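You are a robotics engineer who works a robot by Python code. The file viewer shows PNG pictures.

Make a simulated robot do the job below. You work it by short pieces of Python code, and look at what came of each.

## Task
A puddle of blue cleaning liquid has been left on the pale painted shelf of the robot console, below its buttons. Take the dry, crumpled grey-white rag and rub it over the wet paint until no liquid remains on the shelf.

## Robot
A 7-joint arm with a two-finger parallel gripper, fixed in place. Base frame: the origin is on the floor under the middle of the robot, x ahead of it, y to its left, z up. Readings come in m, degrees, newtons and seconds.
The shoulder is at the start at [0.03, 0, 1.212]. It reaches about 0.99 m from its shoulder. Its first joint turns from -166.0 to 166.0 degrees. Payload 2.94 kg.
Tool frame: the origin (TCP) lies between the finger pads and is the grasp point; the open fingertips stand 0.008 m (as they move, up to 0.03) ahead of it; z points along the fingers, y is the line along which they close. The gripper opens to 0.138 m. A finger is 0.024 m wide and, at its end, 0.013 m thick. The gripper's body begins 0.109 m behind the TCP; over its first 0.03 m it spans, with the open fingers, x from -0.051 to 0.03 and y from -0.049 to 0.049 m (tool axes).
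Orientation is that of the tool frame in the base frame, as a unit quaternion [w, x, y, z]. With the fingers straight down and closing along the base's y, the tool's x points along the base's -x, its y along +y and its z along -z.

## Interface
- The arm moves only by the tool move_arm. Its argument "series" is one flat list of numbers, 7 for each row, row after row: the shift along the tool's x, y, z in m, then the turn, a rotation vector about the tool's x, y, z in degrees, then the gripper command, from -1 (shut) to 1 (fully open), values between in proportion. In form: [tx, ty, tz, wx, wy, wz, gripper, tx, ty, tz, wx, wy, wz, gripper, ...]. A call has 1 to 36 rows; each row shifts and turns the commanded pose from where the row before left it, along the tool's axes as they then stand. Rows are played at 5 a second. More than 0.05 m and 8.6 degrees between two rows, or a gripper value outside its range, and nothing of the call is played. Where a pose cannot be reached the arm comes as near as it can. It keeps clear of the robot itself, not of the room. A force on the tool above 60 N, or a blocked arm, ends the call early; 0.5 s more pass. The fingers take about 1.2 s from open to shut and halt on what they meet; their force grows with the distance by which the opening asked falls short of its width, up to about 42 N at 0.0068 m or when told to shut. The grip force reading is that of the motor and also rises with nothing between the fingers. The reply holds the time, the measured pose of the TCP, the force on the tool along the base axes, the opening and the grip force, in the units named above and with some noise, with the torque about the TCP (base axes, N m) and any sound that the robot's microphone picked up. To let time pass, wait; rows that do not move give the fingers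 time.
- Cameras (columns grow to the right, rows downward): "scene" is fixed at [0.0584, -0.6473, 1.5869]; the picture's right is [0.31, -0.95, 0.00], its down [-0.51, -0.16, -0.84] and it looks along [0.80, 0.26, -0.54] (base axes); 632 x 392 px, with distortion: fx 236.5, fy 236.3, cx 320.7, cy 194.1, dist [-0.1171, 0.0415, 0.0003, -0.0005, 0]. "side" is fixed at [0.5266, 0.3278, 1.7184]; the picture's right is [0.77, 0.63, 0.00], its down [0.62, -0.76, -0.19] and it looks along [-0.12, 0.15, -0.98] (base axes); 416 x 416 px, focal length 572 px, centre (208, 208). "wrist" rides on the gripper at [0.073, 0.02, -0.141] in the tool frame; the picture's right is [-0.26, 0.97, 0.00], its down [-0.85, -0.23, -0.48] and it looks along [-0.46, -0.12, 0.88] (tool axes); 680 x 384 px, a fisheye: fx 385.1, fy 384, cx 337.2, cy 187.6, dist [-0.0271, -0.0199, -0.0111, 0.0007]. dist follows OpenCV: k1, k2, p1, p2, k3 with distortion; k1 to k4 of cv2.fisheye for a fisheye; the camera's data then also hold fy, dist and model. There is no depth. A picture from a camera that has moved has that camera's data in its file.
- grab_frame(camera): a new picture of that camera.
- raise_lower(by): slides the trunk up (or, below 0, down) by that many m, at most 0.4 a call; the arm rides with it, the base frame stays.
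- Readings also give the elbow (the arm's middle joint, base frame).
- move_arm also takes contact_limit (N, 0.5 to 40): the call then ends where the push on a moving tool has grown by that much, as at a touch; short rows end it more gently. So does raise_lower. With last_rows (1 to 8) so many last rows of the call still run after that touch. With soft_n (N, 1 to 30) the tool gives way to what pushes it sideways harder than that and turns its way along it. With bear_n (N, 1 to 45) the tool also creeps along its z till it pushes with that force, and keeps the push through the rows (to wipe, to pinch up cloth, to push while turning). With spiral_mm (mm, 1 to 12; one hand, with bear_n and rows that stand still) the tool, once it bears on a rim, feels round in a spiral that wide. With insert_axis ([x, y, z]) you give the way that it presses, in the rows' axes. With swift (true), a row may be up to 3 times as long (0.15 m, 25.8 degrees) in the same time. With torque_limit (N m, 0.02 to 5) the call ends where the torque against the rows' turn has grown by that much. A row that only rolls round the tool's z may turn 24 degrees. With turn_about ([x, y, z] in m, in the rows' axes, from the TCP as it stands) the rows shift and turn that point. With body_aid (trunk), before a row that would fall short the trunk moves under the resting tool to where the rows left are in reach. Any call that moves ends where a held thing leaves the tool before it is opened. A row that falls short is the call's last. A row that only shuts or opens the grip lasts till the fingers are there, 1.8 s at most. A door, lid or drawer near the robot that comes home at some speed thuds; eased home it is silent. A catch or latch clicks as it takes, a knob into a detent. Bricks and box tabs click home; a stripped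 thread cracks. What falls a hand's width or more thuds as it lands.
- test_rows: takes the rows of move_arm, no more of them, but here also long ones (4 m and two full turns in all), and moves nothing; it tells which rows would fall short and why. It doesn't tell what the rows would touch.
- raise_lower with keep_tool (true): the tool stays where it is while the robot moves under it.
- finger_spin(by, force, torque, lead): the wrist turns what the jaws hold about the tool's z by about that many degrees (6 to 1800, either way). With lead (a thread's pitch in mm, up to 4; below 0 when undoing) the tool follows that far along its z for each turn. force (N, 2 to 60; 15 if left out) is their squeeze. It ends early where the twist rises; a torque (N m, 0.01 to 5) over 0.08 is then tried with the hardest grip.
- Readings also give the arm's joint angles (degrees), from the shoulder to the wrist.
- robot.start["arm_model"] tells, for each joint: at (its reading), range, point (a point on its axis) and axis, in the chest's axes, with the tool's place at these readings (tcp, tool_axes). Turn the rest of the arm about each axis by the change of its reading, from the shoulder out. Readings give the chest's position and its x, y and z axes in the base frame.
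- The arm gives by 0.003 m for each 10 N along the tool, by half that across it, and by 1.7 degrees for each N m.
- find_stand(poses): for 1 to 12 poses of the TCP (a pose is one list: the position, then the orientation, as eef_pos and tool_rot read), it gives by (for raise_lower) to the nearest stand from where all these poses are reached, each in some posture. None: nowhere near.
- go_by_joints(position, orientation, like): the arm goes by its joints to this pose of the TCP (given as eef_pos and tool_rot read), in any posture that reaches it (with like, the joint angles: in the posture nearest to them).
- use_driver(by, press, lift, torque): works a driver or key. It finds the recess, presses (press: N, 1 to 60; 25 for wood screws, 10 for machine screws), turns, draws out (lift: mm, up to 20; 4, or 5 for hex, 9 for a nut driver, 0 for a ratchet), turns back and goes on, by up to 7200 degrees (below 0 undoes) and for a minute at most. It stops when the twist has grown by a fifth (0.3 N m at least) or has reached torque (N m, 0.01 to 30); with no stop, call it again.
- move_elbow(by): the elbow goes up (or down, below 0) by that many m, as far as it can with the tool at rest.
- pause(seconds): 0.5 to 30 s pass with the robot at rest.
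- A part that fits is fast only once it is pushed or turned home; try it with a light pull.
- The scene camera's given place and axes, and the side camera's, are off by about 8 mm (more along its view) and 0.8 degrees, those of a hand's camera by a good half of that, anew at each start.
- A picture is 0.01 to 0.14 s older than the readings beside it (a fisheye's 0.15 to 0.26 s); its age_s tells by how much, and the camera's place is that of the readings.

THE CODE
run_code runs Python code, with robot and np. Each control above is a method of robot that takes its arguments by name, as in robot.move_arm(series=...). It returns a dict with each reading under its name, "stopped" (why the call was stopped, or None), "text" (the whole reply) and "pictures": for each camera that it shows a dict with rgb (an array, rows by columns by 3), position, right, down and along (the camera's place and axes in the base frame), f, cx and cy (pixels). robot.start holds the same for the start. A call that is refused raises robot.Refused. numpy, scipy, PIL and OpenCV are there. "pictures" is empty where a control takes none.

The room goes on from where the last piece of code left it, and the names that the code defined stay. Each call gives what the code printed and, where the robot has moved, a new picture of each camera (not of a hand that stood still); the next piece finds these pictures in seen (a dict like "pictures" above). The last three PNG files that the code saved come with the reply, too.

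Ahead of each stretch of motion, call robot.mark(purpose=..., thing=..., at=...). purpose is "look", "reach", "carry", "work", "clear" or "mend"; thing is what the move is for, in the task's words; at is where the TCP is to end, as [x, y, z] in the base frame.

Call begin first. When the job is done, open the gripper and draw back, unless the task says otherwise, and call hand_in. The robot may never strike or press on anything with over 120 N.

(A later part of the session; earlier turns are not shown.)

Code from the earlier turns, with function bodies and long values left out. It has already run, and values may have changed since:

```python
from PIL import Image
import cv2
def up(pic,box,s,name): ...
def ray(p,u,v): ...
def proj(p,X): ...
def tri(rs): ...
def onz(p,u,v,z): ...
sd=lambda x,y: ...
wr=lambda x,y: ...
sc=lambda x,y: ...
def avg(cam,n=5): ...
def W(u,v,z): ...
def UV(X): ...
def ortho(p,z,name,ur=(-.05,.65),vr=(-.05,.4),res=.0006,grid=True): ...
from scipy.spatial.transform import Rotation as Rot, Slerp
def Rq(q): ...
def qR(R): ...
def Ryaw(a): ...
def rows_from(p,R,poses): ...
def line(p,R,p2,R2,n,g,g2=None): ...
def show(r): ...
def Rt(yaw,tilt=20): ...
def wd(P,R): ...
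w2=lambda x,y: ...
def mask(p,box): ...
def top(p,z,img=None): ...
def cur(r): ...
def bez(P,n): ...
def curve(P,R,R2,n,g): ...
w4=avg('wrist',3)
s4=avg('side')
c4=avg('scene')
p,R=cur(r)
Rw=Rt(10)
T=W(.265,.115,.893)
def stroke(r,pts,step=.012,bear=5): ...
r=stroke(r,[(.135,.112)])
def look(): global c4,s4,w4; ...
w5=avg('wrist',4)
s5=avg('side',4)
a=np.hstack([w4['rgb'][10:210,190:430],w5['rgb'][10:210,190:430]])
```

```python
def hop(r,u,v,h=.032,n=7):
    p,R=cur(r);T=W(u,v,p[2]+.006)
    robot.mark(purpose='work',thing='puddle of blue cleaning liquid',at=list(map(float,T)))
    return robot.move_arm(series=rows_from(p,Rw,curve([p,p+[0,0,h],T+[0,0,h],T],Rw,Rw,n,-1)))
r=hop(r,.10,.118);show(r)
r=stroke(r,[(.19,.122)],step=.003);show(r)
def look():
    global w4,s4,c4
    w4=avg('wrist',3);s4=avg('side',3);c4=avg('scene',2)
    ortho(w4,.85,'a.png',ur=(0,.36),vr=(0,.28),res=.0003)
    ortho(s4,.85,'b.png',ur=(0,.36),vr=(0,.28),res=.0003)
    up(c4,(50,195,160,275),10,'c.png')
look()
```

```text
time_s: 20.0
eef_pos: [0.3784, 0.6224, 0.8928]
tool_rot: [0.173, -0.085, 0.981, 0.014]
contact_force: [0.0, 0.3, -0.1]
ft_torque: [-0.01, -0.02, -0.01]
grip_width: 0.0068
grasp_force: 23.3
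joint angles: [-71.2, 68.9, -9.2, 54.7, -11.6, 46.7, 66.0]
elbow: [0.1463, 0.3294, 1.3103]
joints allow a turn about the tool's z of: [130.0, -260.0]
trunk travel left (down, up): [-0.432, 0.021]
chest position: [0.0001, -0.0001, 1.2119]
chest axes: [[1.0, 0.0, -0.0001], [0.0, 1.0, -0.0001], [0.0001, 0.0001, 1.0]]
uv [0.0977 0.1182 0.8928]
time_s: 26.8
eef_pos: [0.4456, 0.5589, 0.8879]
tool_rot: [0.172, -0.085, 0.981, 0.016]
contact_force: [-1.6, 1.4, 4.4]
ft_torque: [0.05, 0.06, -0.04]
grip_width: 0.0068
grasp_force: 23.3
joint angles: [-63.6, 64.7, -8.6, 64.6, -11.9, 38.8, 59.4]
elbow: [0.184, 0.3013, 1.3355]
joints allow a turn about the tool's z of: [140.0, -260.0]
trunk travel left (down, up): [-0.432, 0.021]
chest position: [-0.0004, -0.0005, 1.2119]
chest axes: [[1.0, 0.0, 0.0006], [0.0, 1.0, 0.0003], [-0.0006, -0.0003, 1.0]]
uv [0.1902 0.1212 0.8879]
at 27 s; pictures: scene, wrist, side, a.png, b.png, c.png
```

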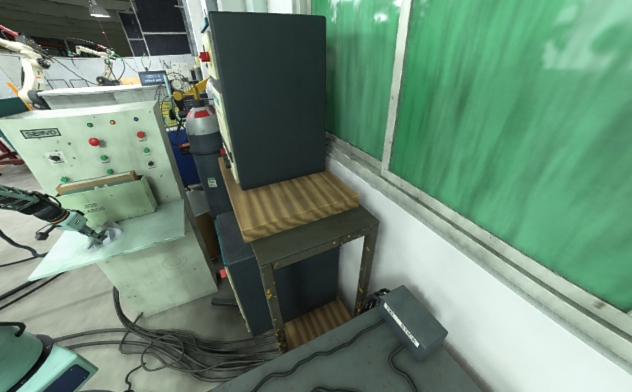

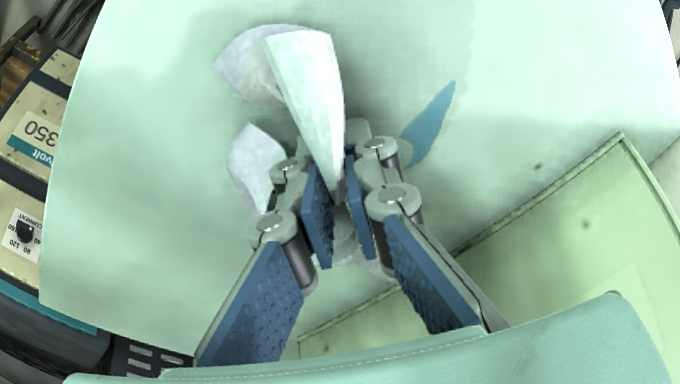

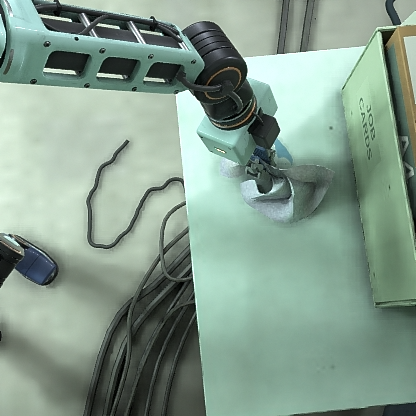

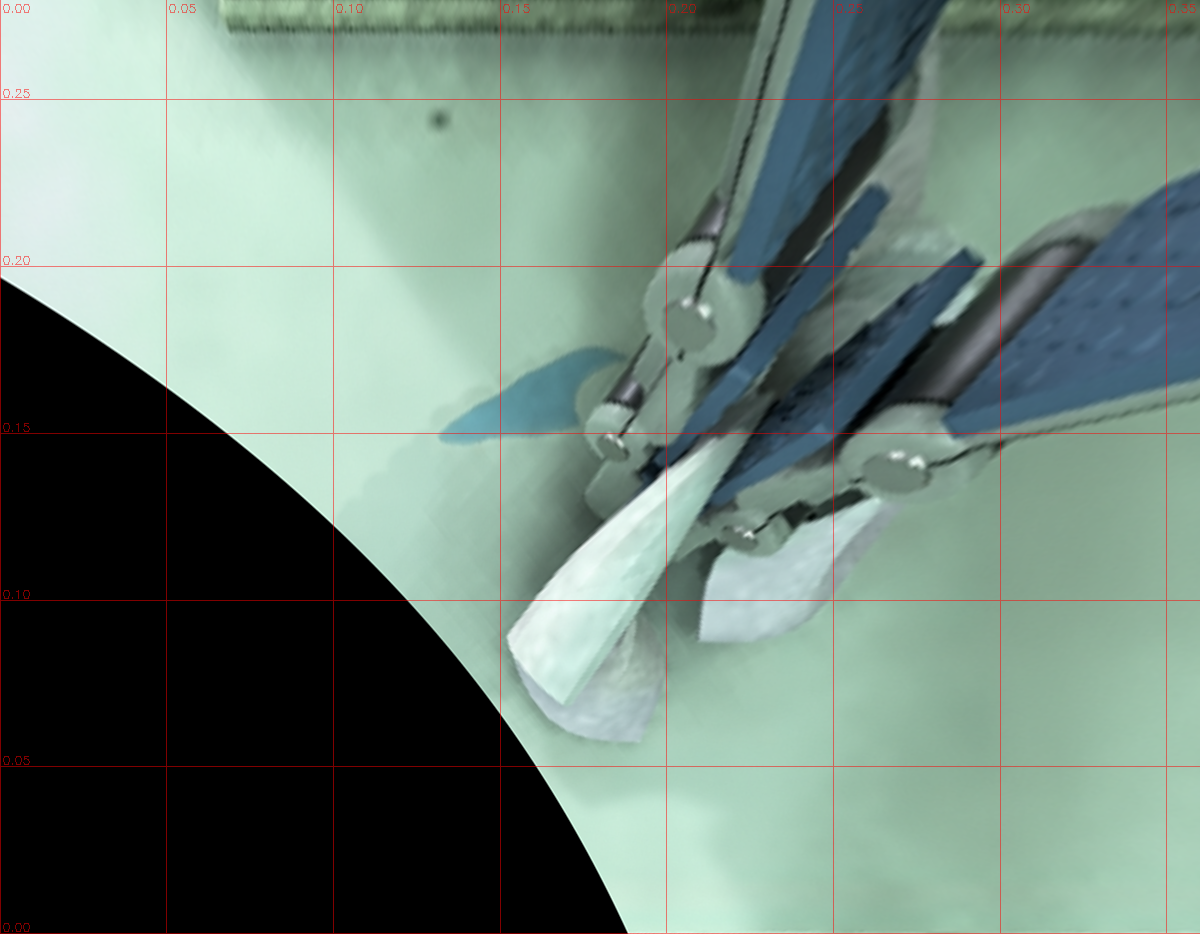

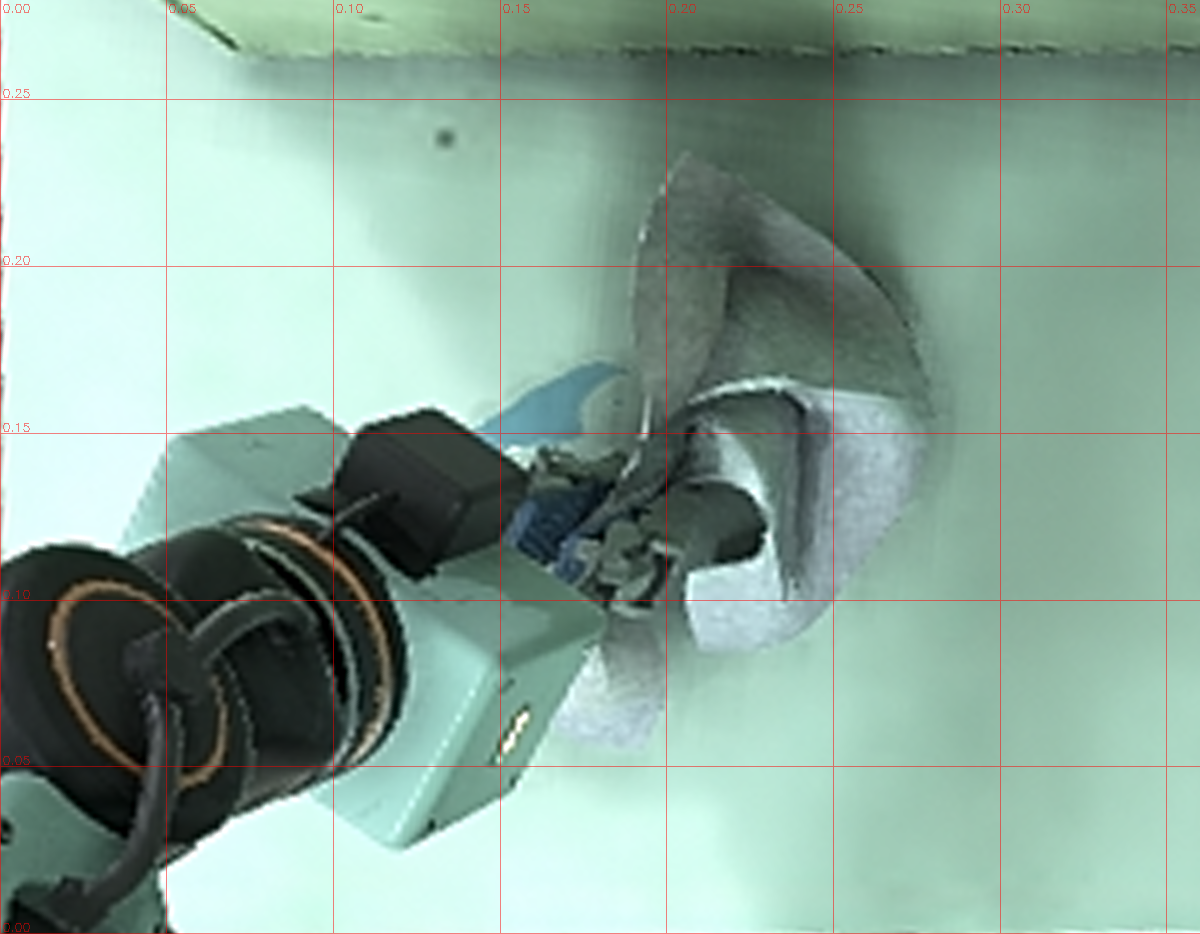

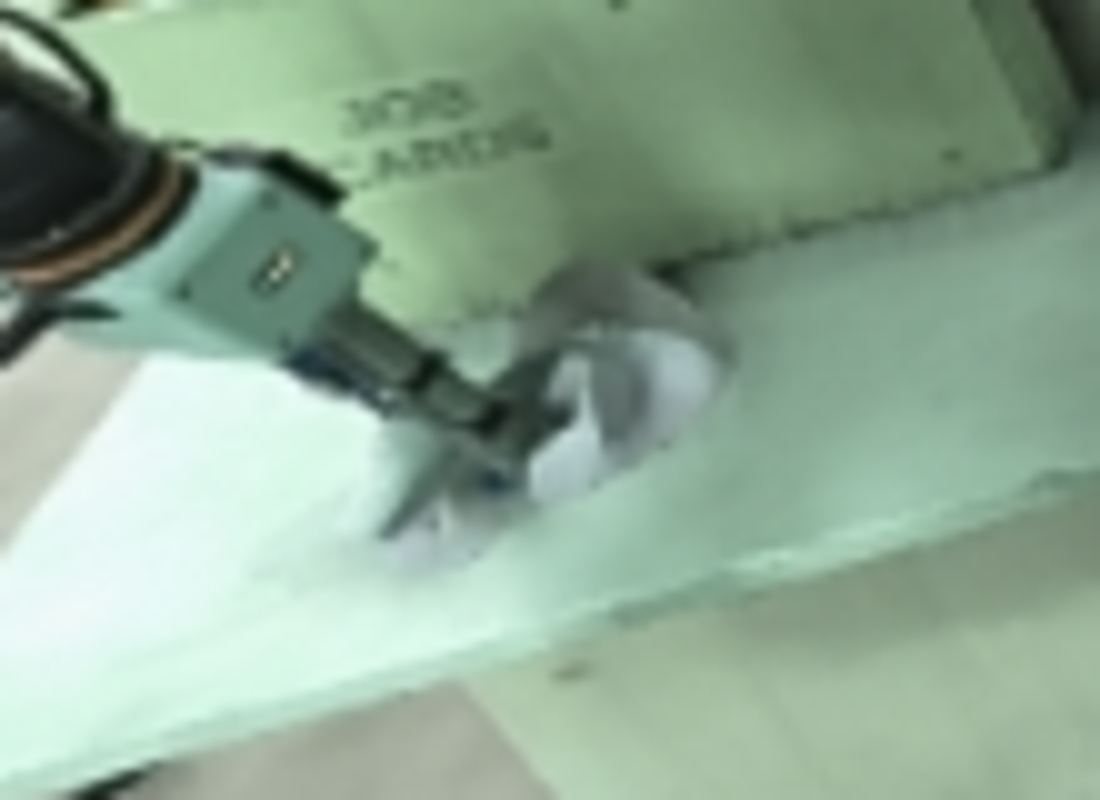

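```python
def hop(r,u,v,R2=None,h=.032,n=7):
    global Rw
    R2=Rw if R2 is None else R2
    p,R=cur(r);T=W(u,v,p[2]+.006)
    rows=rows_from(p,Rw,curve([p,p+[0,0,h],T+[0,0,h],T],Rw,R2,n,-1))
    t=robot.test_rows(series=rows)['text'];assert 'every row' in t,t
    robot.mark(purpose='work',thing='puddle of blue cleaning liquid',at=list(map(float,T)))
    Rw=R2
    return robot.move_arm(series=rows)
r=hop(r,.118,.148,Rt(18),h=.04,n=8);show(r)
r=stroke(r,[(.20,.154),(.275,.135)],step=.0045);show(r)
look()
```

```text
time_s: 29.2
eef_pos: [0.4144, 0.6299, 0.8909]
tool_rot: [0.173, -0.155, 0.972, 0.026]
contact_force: [0.6, -0.1, -0.4]
ft_torque: [-0.03, 0.02, 0.0]
grip_width: 0.0068
grasp_force: 23.6
joint angles: [-66.4, 71.1, -6.0, 50.0, -12.8, 45.8, 54.9]
elbow: [0.1747, 0.3188, 1.2964]
joints allow a turn about the tool's z of: [140.0, -240.0]
trunk travel left (down, up): [-0.432, 0.021]
chest position: [-0.0, -0.0, 1.2119]
chest axes: [[1.0, 0.0, 0.0001], [0.0, 1.0, -0.0002], [-0.0001, 0.0002, 1.0]]
uv [0.1178 0.149  0.8909]
time_s: 36.9
eef_pos: [0.5148, 0.51, 0.888]
tool_rot: [0.174, -0.154, 0.972, 0.028]
contact_force: [-2.4, 1.5, 5.6]
ft_torque: [0.06, 0.09, -0.04]
grip_width: 0.0068
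grasp_force: 23.4
joint angles: [-53.0, 62.8, -4.5, 68.2, -13.0, 32.7, 43.6]
elbow: [0.2353, 0.2701, 1.347]
joints allow a turn about the tool's z of: [170.0, -240.0]
trunk travel left (down, up): [-0.432, 0.021]
chest position: [-0.0004, -0.0005, 1.2119]
chest axes: [[1.0, 0.0, 0.0006], [0.0, 1.0, 0.0003], [-0.0006, -0.0003, 1.0]]
uv [0.2736 0.1359 0.888 ]
at 38 s; pictures: scene, wrist, side, a.png, b.png, c.png
```

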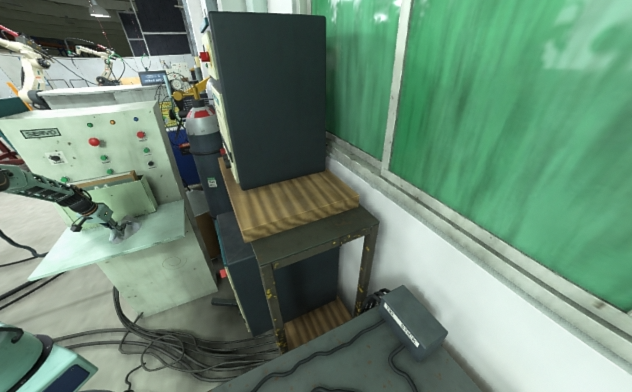

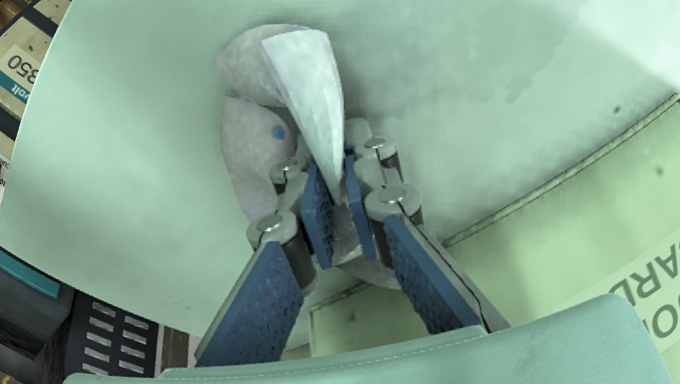

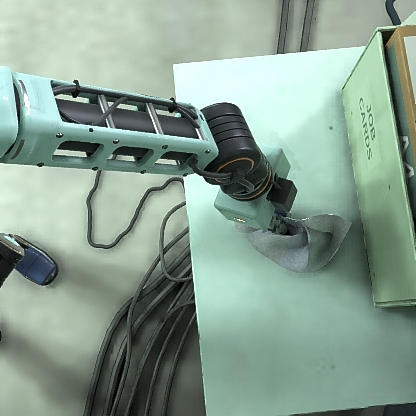

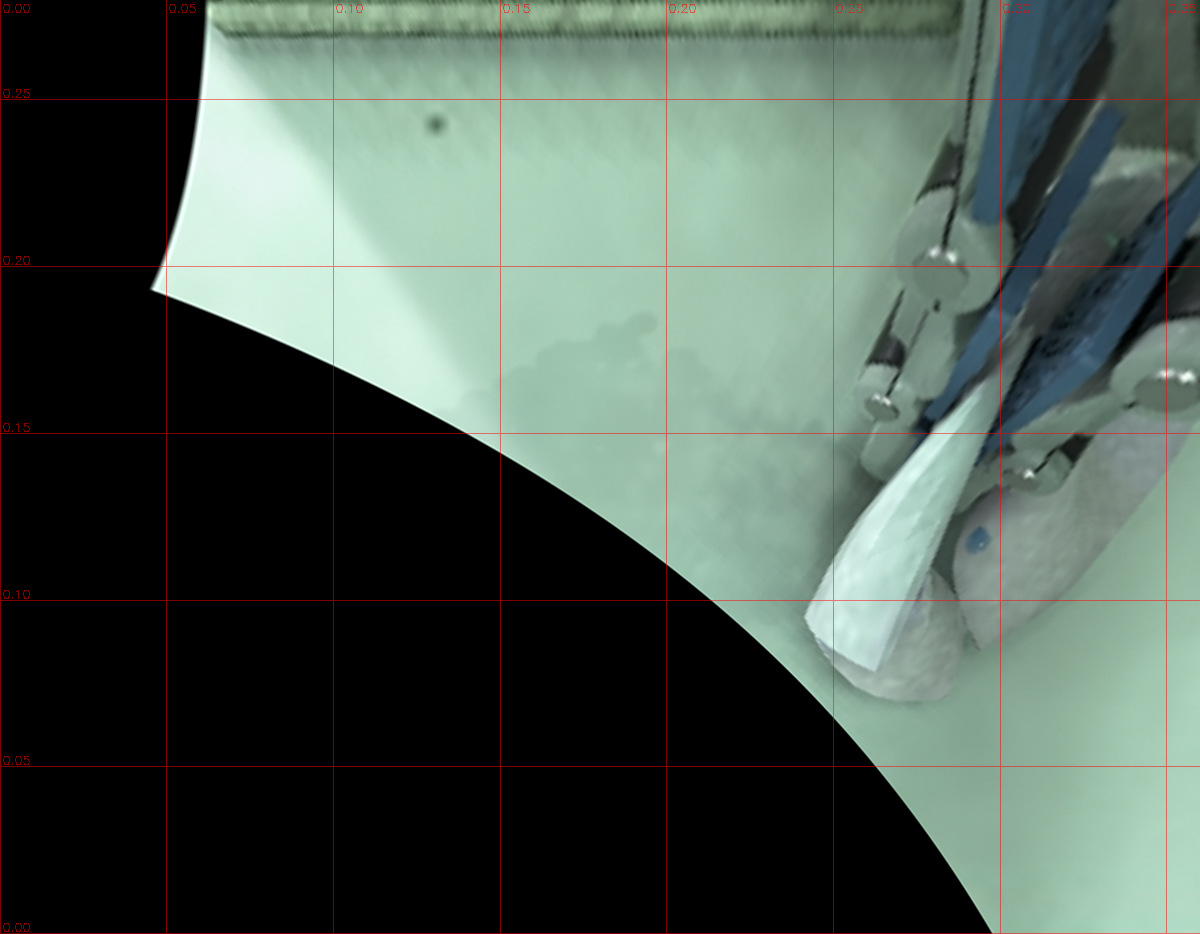

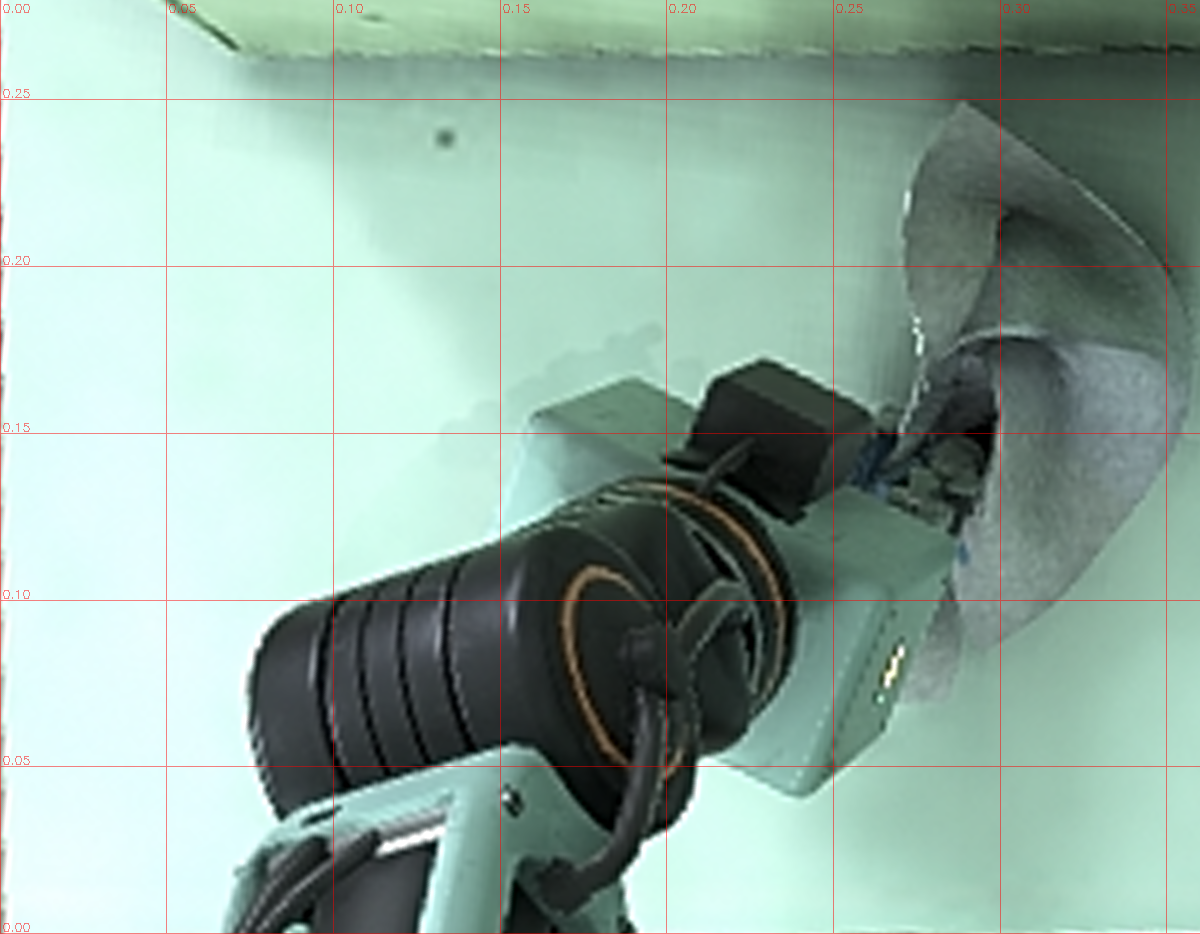

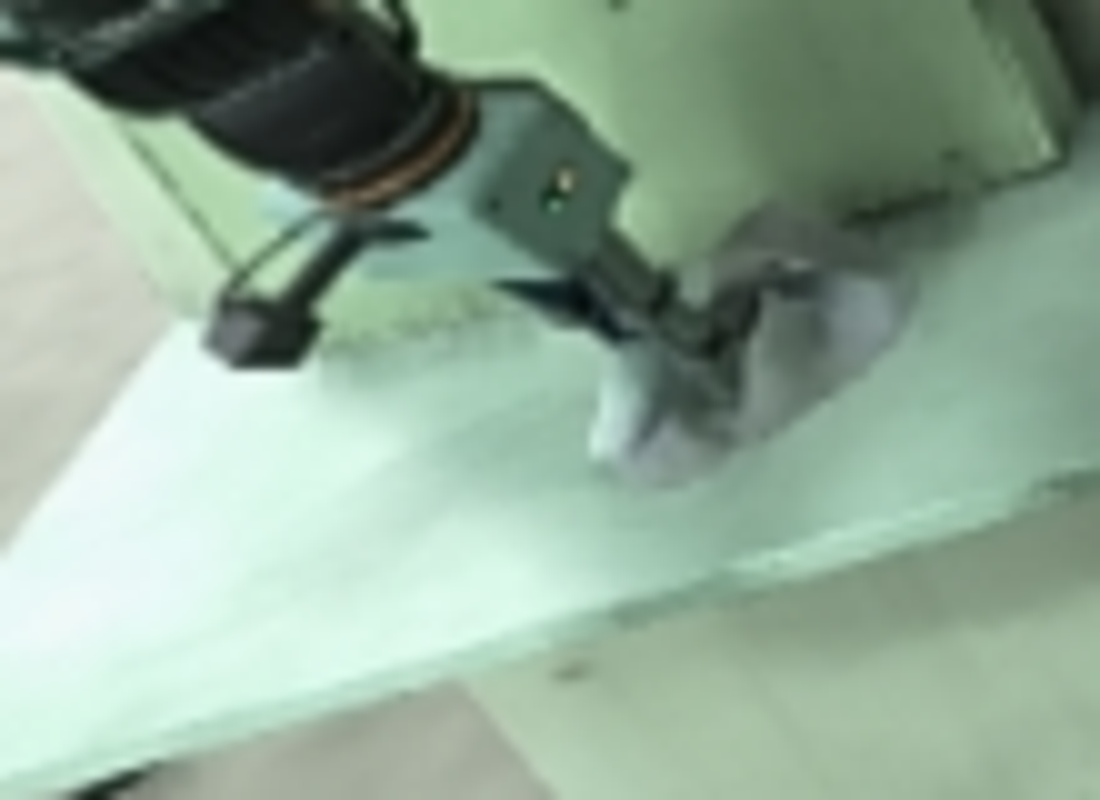

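```python
wa=avg('wrist',6);sa=avg('side',6)
r=robot.pause(seconds=6);show(r)
wb=avg('wrist',6);sb=avg('side',6)
def enh(im,k=5):
    f=im.astype(np.float32);b=cv2.GaussianBlur(f,(0,0),25);return np.clip((f-b)*k+140,0,255).astype(np.uint8)
a=np.vstack([wa['rgb'][0:200,150:680],wb['rgb'][0:200,150:680]]);Image.fromarray(cv2.resize(a,None,fx=2.5,fy=2.5,interpolation=cv2.INTER_CUBIC)).save('a.png')
a=np.vstack([enh(wa['rgb'])[0:200,150:680],enh(wb['rgb'])[0:200,150:680]]);Image.fromarray(cv2.resize(a,None,fx=2.5,fy=2.5,interpolation=cv2.INTER_CUBIC)).save('b.png')
def val(p,u,v):
    q=proj(p,W(u,v,.85))[0].round().astype(int);return p['rgb'][q[1]-2:q[1]+3,q[0]-2:q[0]+3].mean()
for w in (w4,wa,wb): print(val(w,.172,.169)/val(w,.168,.185))
```

```text
time_s: 43.8
eef_pos: [0.5149, 0.5099, 0.888]
tool_rot: [0.174, -0.154, 0.972, 0.027]
contact_force: [-1.4, 3.0, 5.5]
mean force: [-1.83, 2.36, 5.32]
ft_torque: [0.12, 0.1, -0.05]
grip_width: 0.0068
grasp_force: 23.2
joint angles: [-53.0, 62.8, -4.5, 68.2, -13.0, 32.7, 43.6]
elbow: [0.2353, 0.2701, 1.347]
trunk travel left (down, up): [-0.432, 0.021]
chest position: [-0.0004, -0.0, 1.2112]
chest axes: [[1.0, 0.0, 0.0006], [0.0, 1.0, 0.0002], [-0.0006, -0.0002, 1.0]]
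uv [0.2737 0.1359 0.888 ]
0.9516047964385727
0.952808988764045
0.9738824711200402
at 44 s; pictures: scene, wrist, side, a.png, b.png
```

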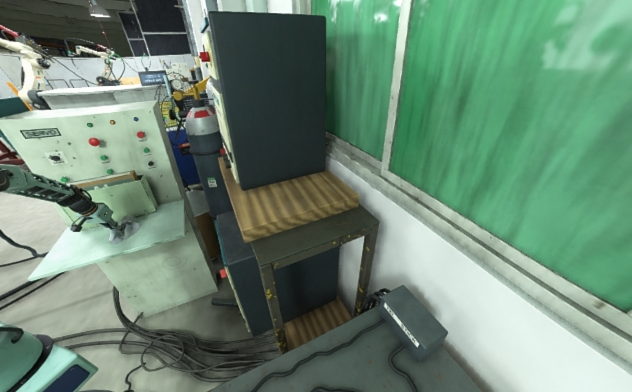

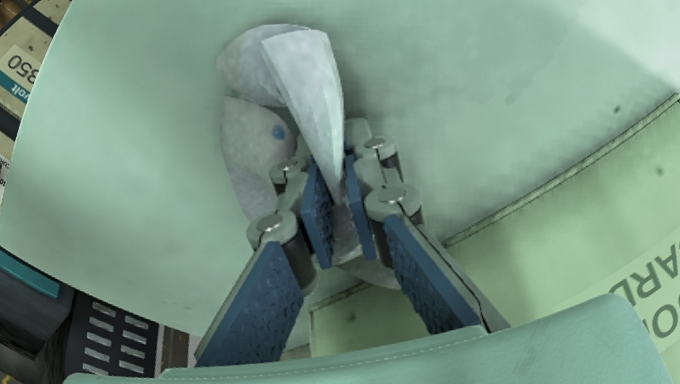

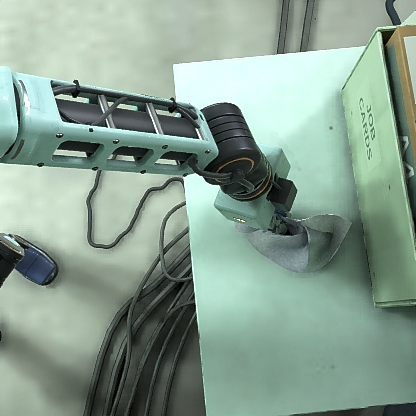

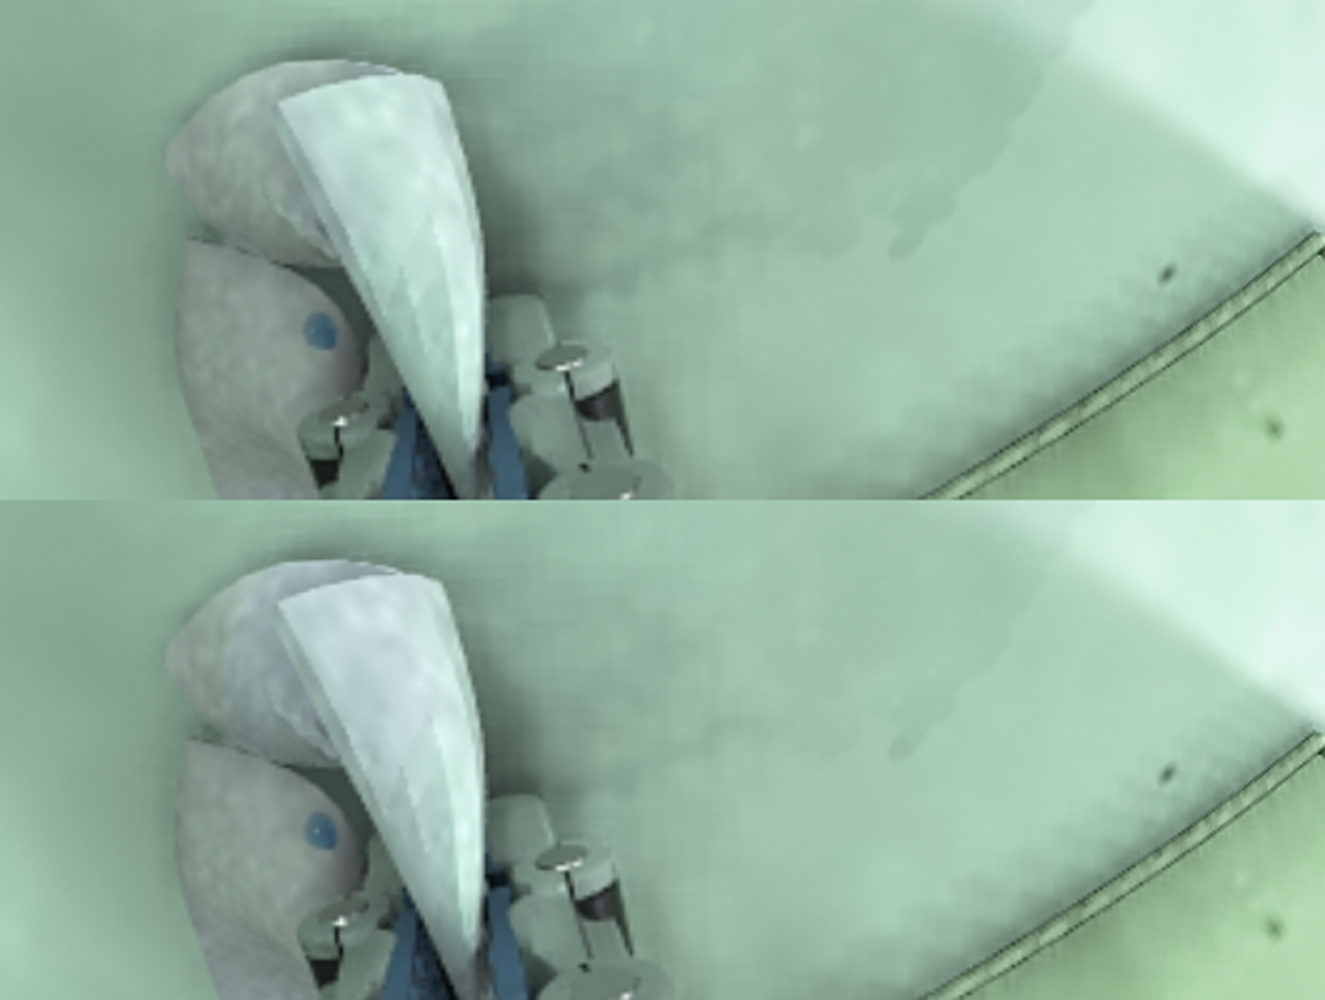

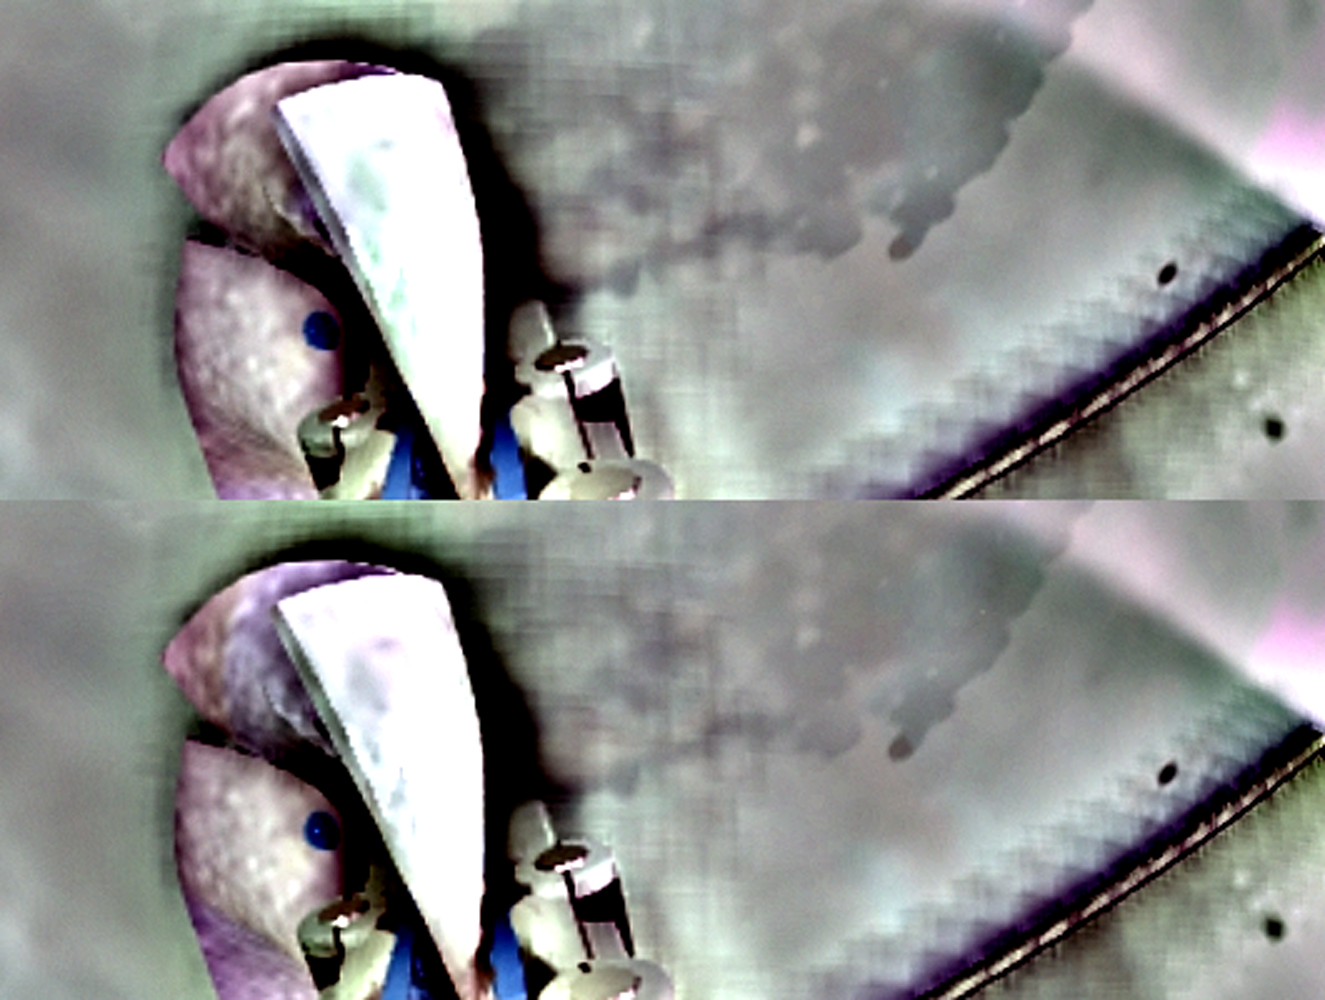

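```python
print('spot',UV(onz(wb,150+901/2.5-.5,247/2.5-.5,.85)))
def stroke(r,pts,step=.006,bear=5,R2=None):
    global Rw
    R2=Rw if R2 is None else R2
    p,R=cur(r);z=p[2]
    from scipy.interpolate import PchipInterpolator
    P=np.array([UV(p)[:2]]+[list(q) for q in pts]);d=np.r_[0,np.cumsum(np.linalg.norm(np.diff(P,axis=0),axis=1))]
    n=min(36,int(np.ceil(d[-1]/step)));ss=np.linspace(0,d[-1],n+1)[1:]
    Q=[W(u,v,z) for u,v in PchipInterpolator(d,P)(ss)]
    sl=Slerp([0,1],Rot.concatenate([Rw,R2]))
    rows=rows_from(p,Rw,[(q,sl(min(1,(i+1)/10)),-1) for i,q in enumerate(Q)])
    t=robot.test_rows(series=rows)['text'];assert 'every row' in t,t
    robot.mark(purpose='work',thing='puddle of blue cleaning liquid',at=list(map(float,Q[-1])))
    Rw=R2
    return robot.move_arm(series=rows,bear_n=bear,insert_axis=list(map(float,Rw.inv().apply([0,0,-1]))))
r=stroke(r,[(.24,.160),(.205,.170),(.178,.169),(.135,.143),(.105,.105)],R2=Rt(10));show(r)
look()
```

```text
spot [0.1938 0.1828 0.85  ]
time_s: 51.1
eef_pos: [0.3759, 0.6085, 0.8886]
tool_rot: [0.177, -0.087, 0.98, 0.016]
contact_force: [2.3, 1.4, 5.6]
ft_torque: [0.02, -0.03, 0.01]
grip_width: 0.0068
grasp_force: 23.2
joint angles: [-72.0, 66.4, -10.3, 61.2, -11.7, 42.4, 66.4]
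elbow: [0.1426, 0.3236, 1.3242]
joints allow a turn about the tool's z of: [130.0, -260.0]
trunk travel left (down, up): [-0.432, 0.021]
chest position: [0.0002, 0.0001, 1.2125]
chest axes: [[1.0, 0.0, 0.0], [0.0, 1.0, 0.0004], [0.0, -0.0004, 1.0]]
uv [0.1059 0.1066 0.8886]
at 52 s; pictures: scene, wrist, side, a.png, b.png, c.png
```

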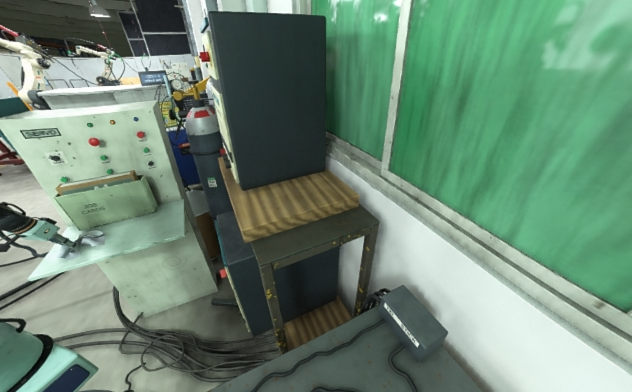

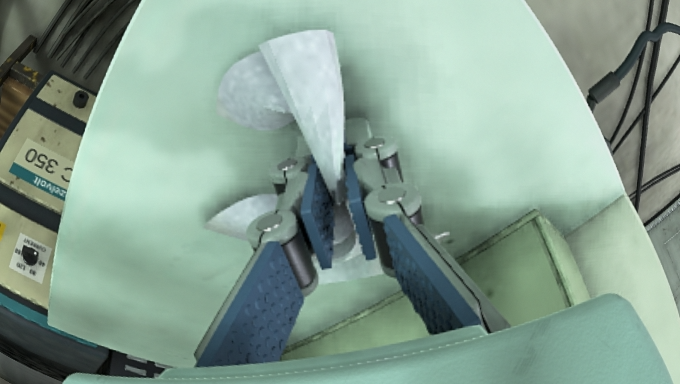

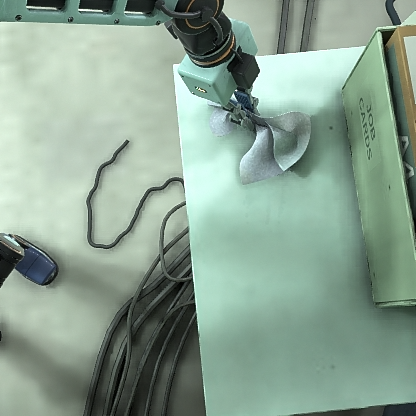

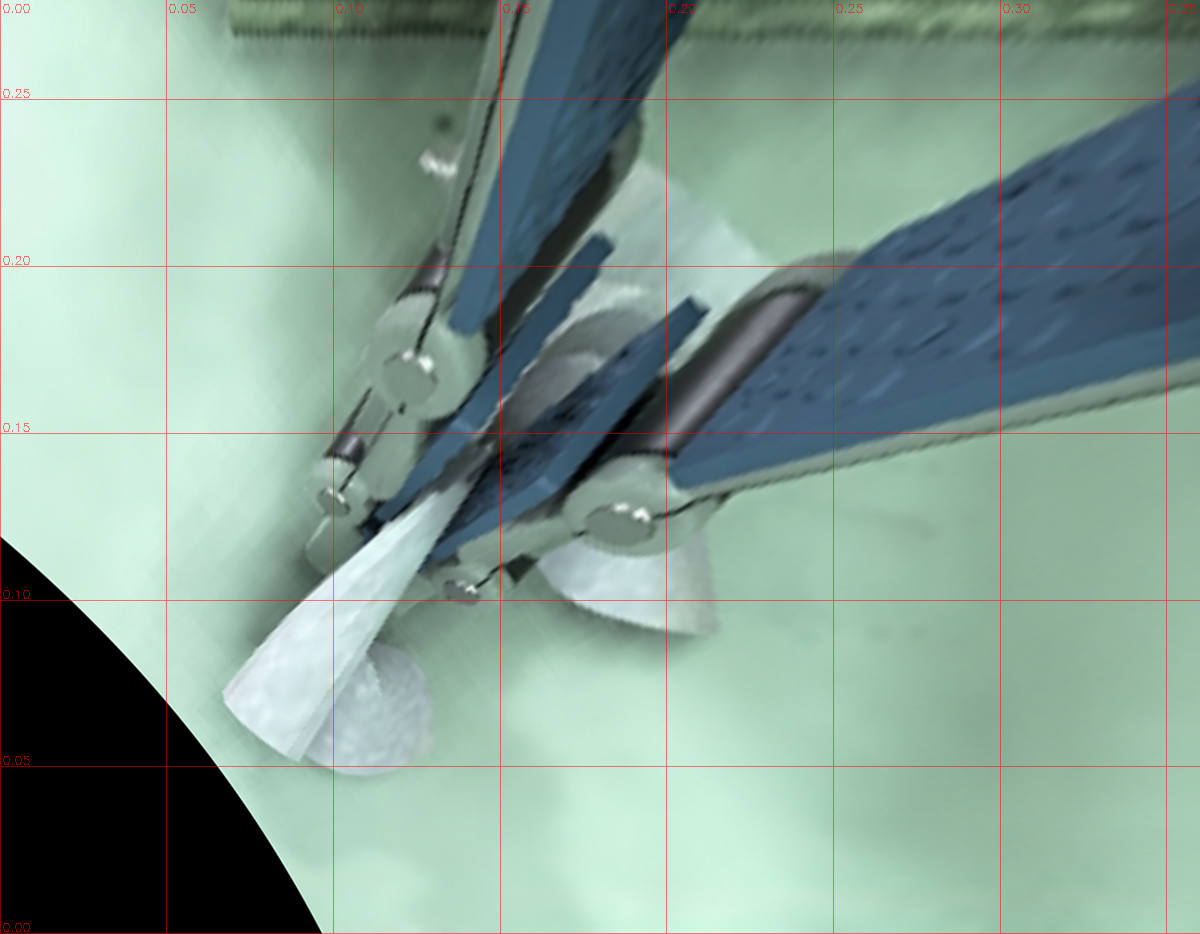

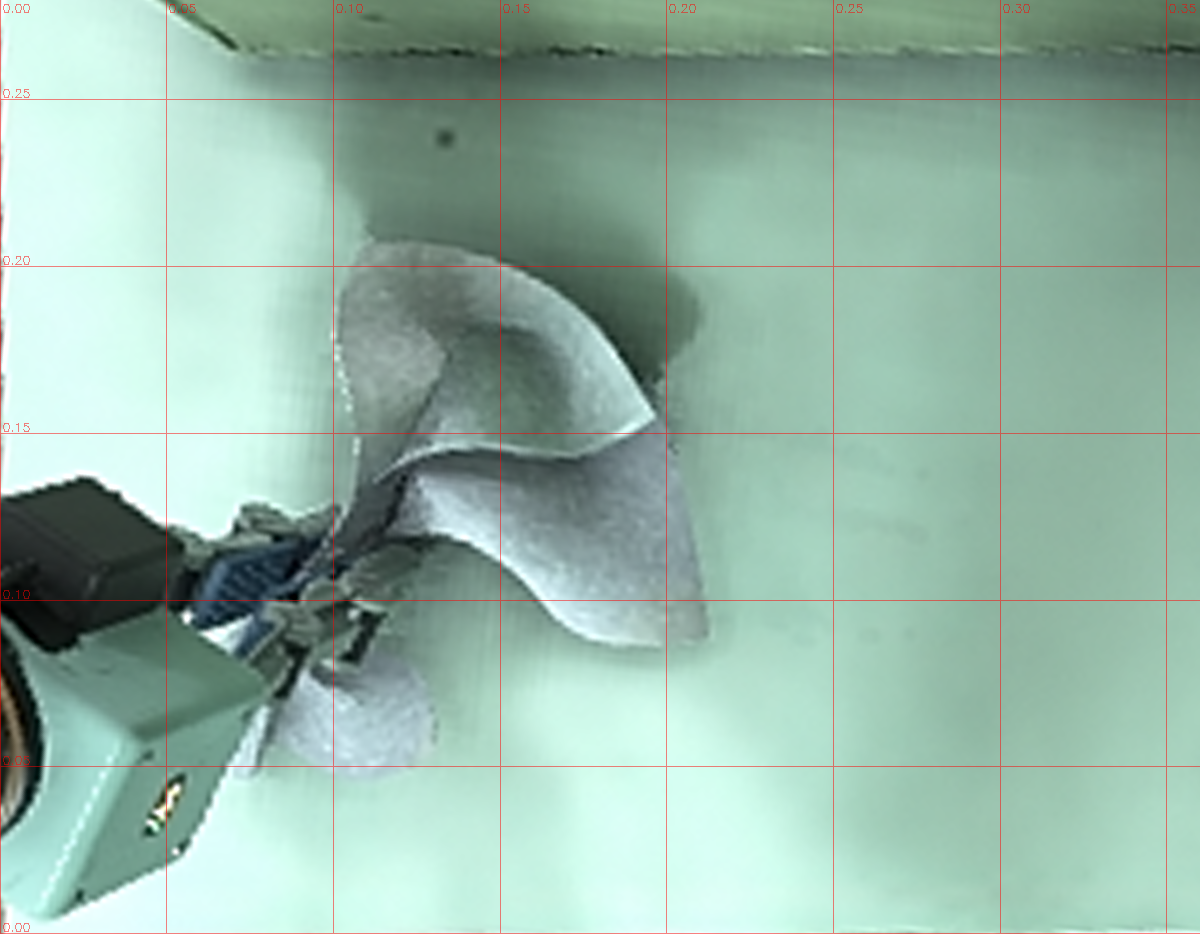

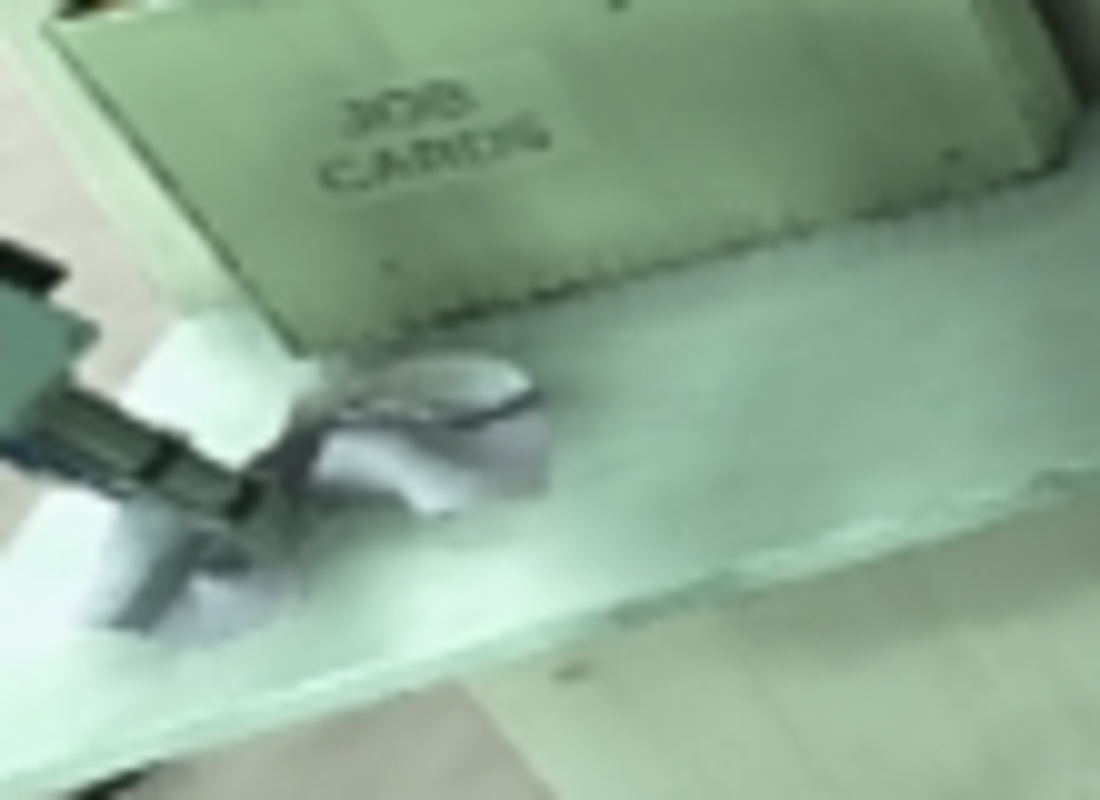

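```python
sL=s4
r=stroke(r,[(.145,.090),(.215,.090),(.295,.115)],step=.007);show(r)
w4=avg('wrist',6);s4=avg('side',6)
e=dict(w4);e['rgb']=enh(w4['rgb']);ortho(e,.85,'a.png',ur=(0,.4),vr=(0,.28),res=.00035)
e=dict(s4);e['rgb']=enh(s4['rgb'],3);ortho(s4,.85,'b.png',ur=(0,.4),vr=(0,.28),res=.00035)
up(w4,(0,0,680,384),2,'c.png')
```

```text
time_s: 57.8
eef_pos: [0.5136, 0.4793, 0.8886]
tool_rot: [0.173, -0.087, 0.981, 0.015]
contact_force: [-3.0, 1.2, 5.6]
ft_torque: [0.05, 0.12, -0.04]
grip_width: 0.0068
grasp_force: 23.7
joint angles: [-54.1, 60.6, -7.4, 73.3, -12.5, 31.7, 50.9]
elbow: [0.2274, 0.2672, 1.3603]
joints allow a turn about the tool's z of: [160.0, -250.0]
trunk travel left (down, up): [-0.432, 0.021]
chest position: [-0.0013, 0.0006, 1.2117]
chest axes: [[1.0, 0.0, 0.0006], [0.0, 1.0, 0.0004], [-0.0006, -0.0004, 1.0]]
uv [0.2946 0.1134 0.8886]
at 58 s; pictures: scene, wrist, side, a.png, b.png, c.png
```

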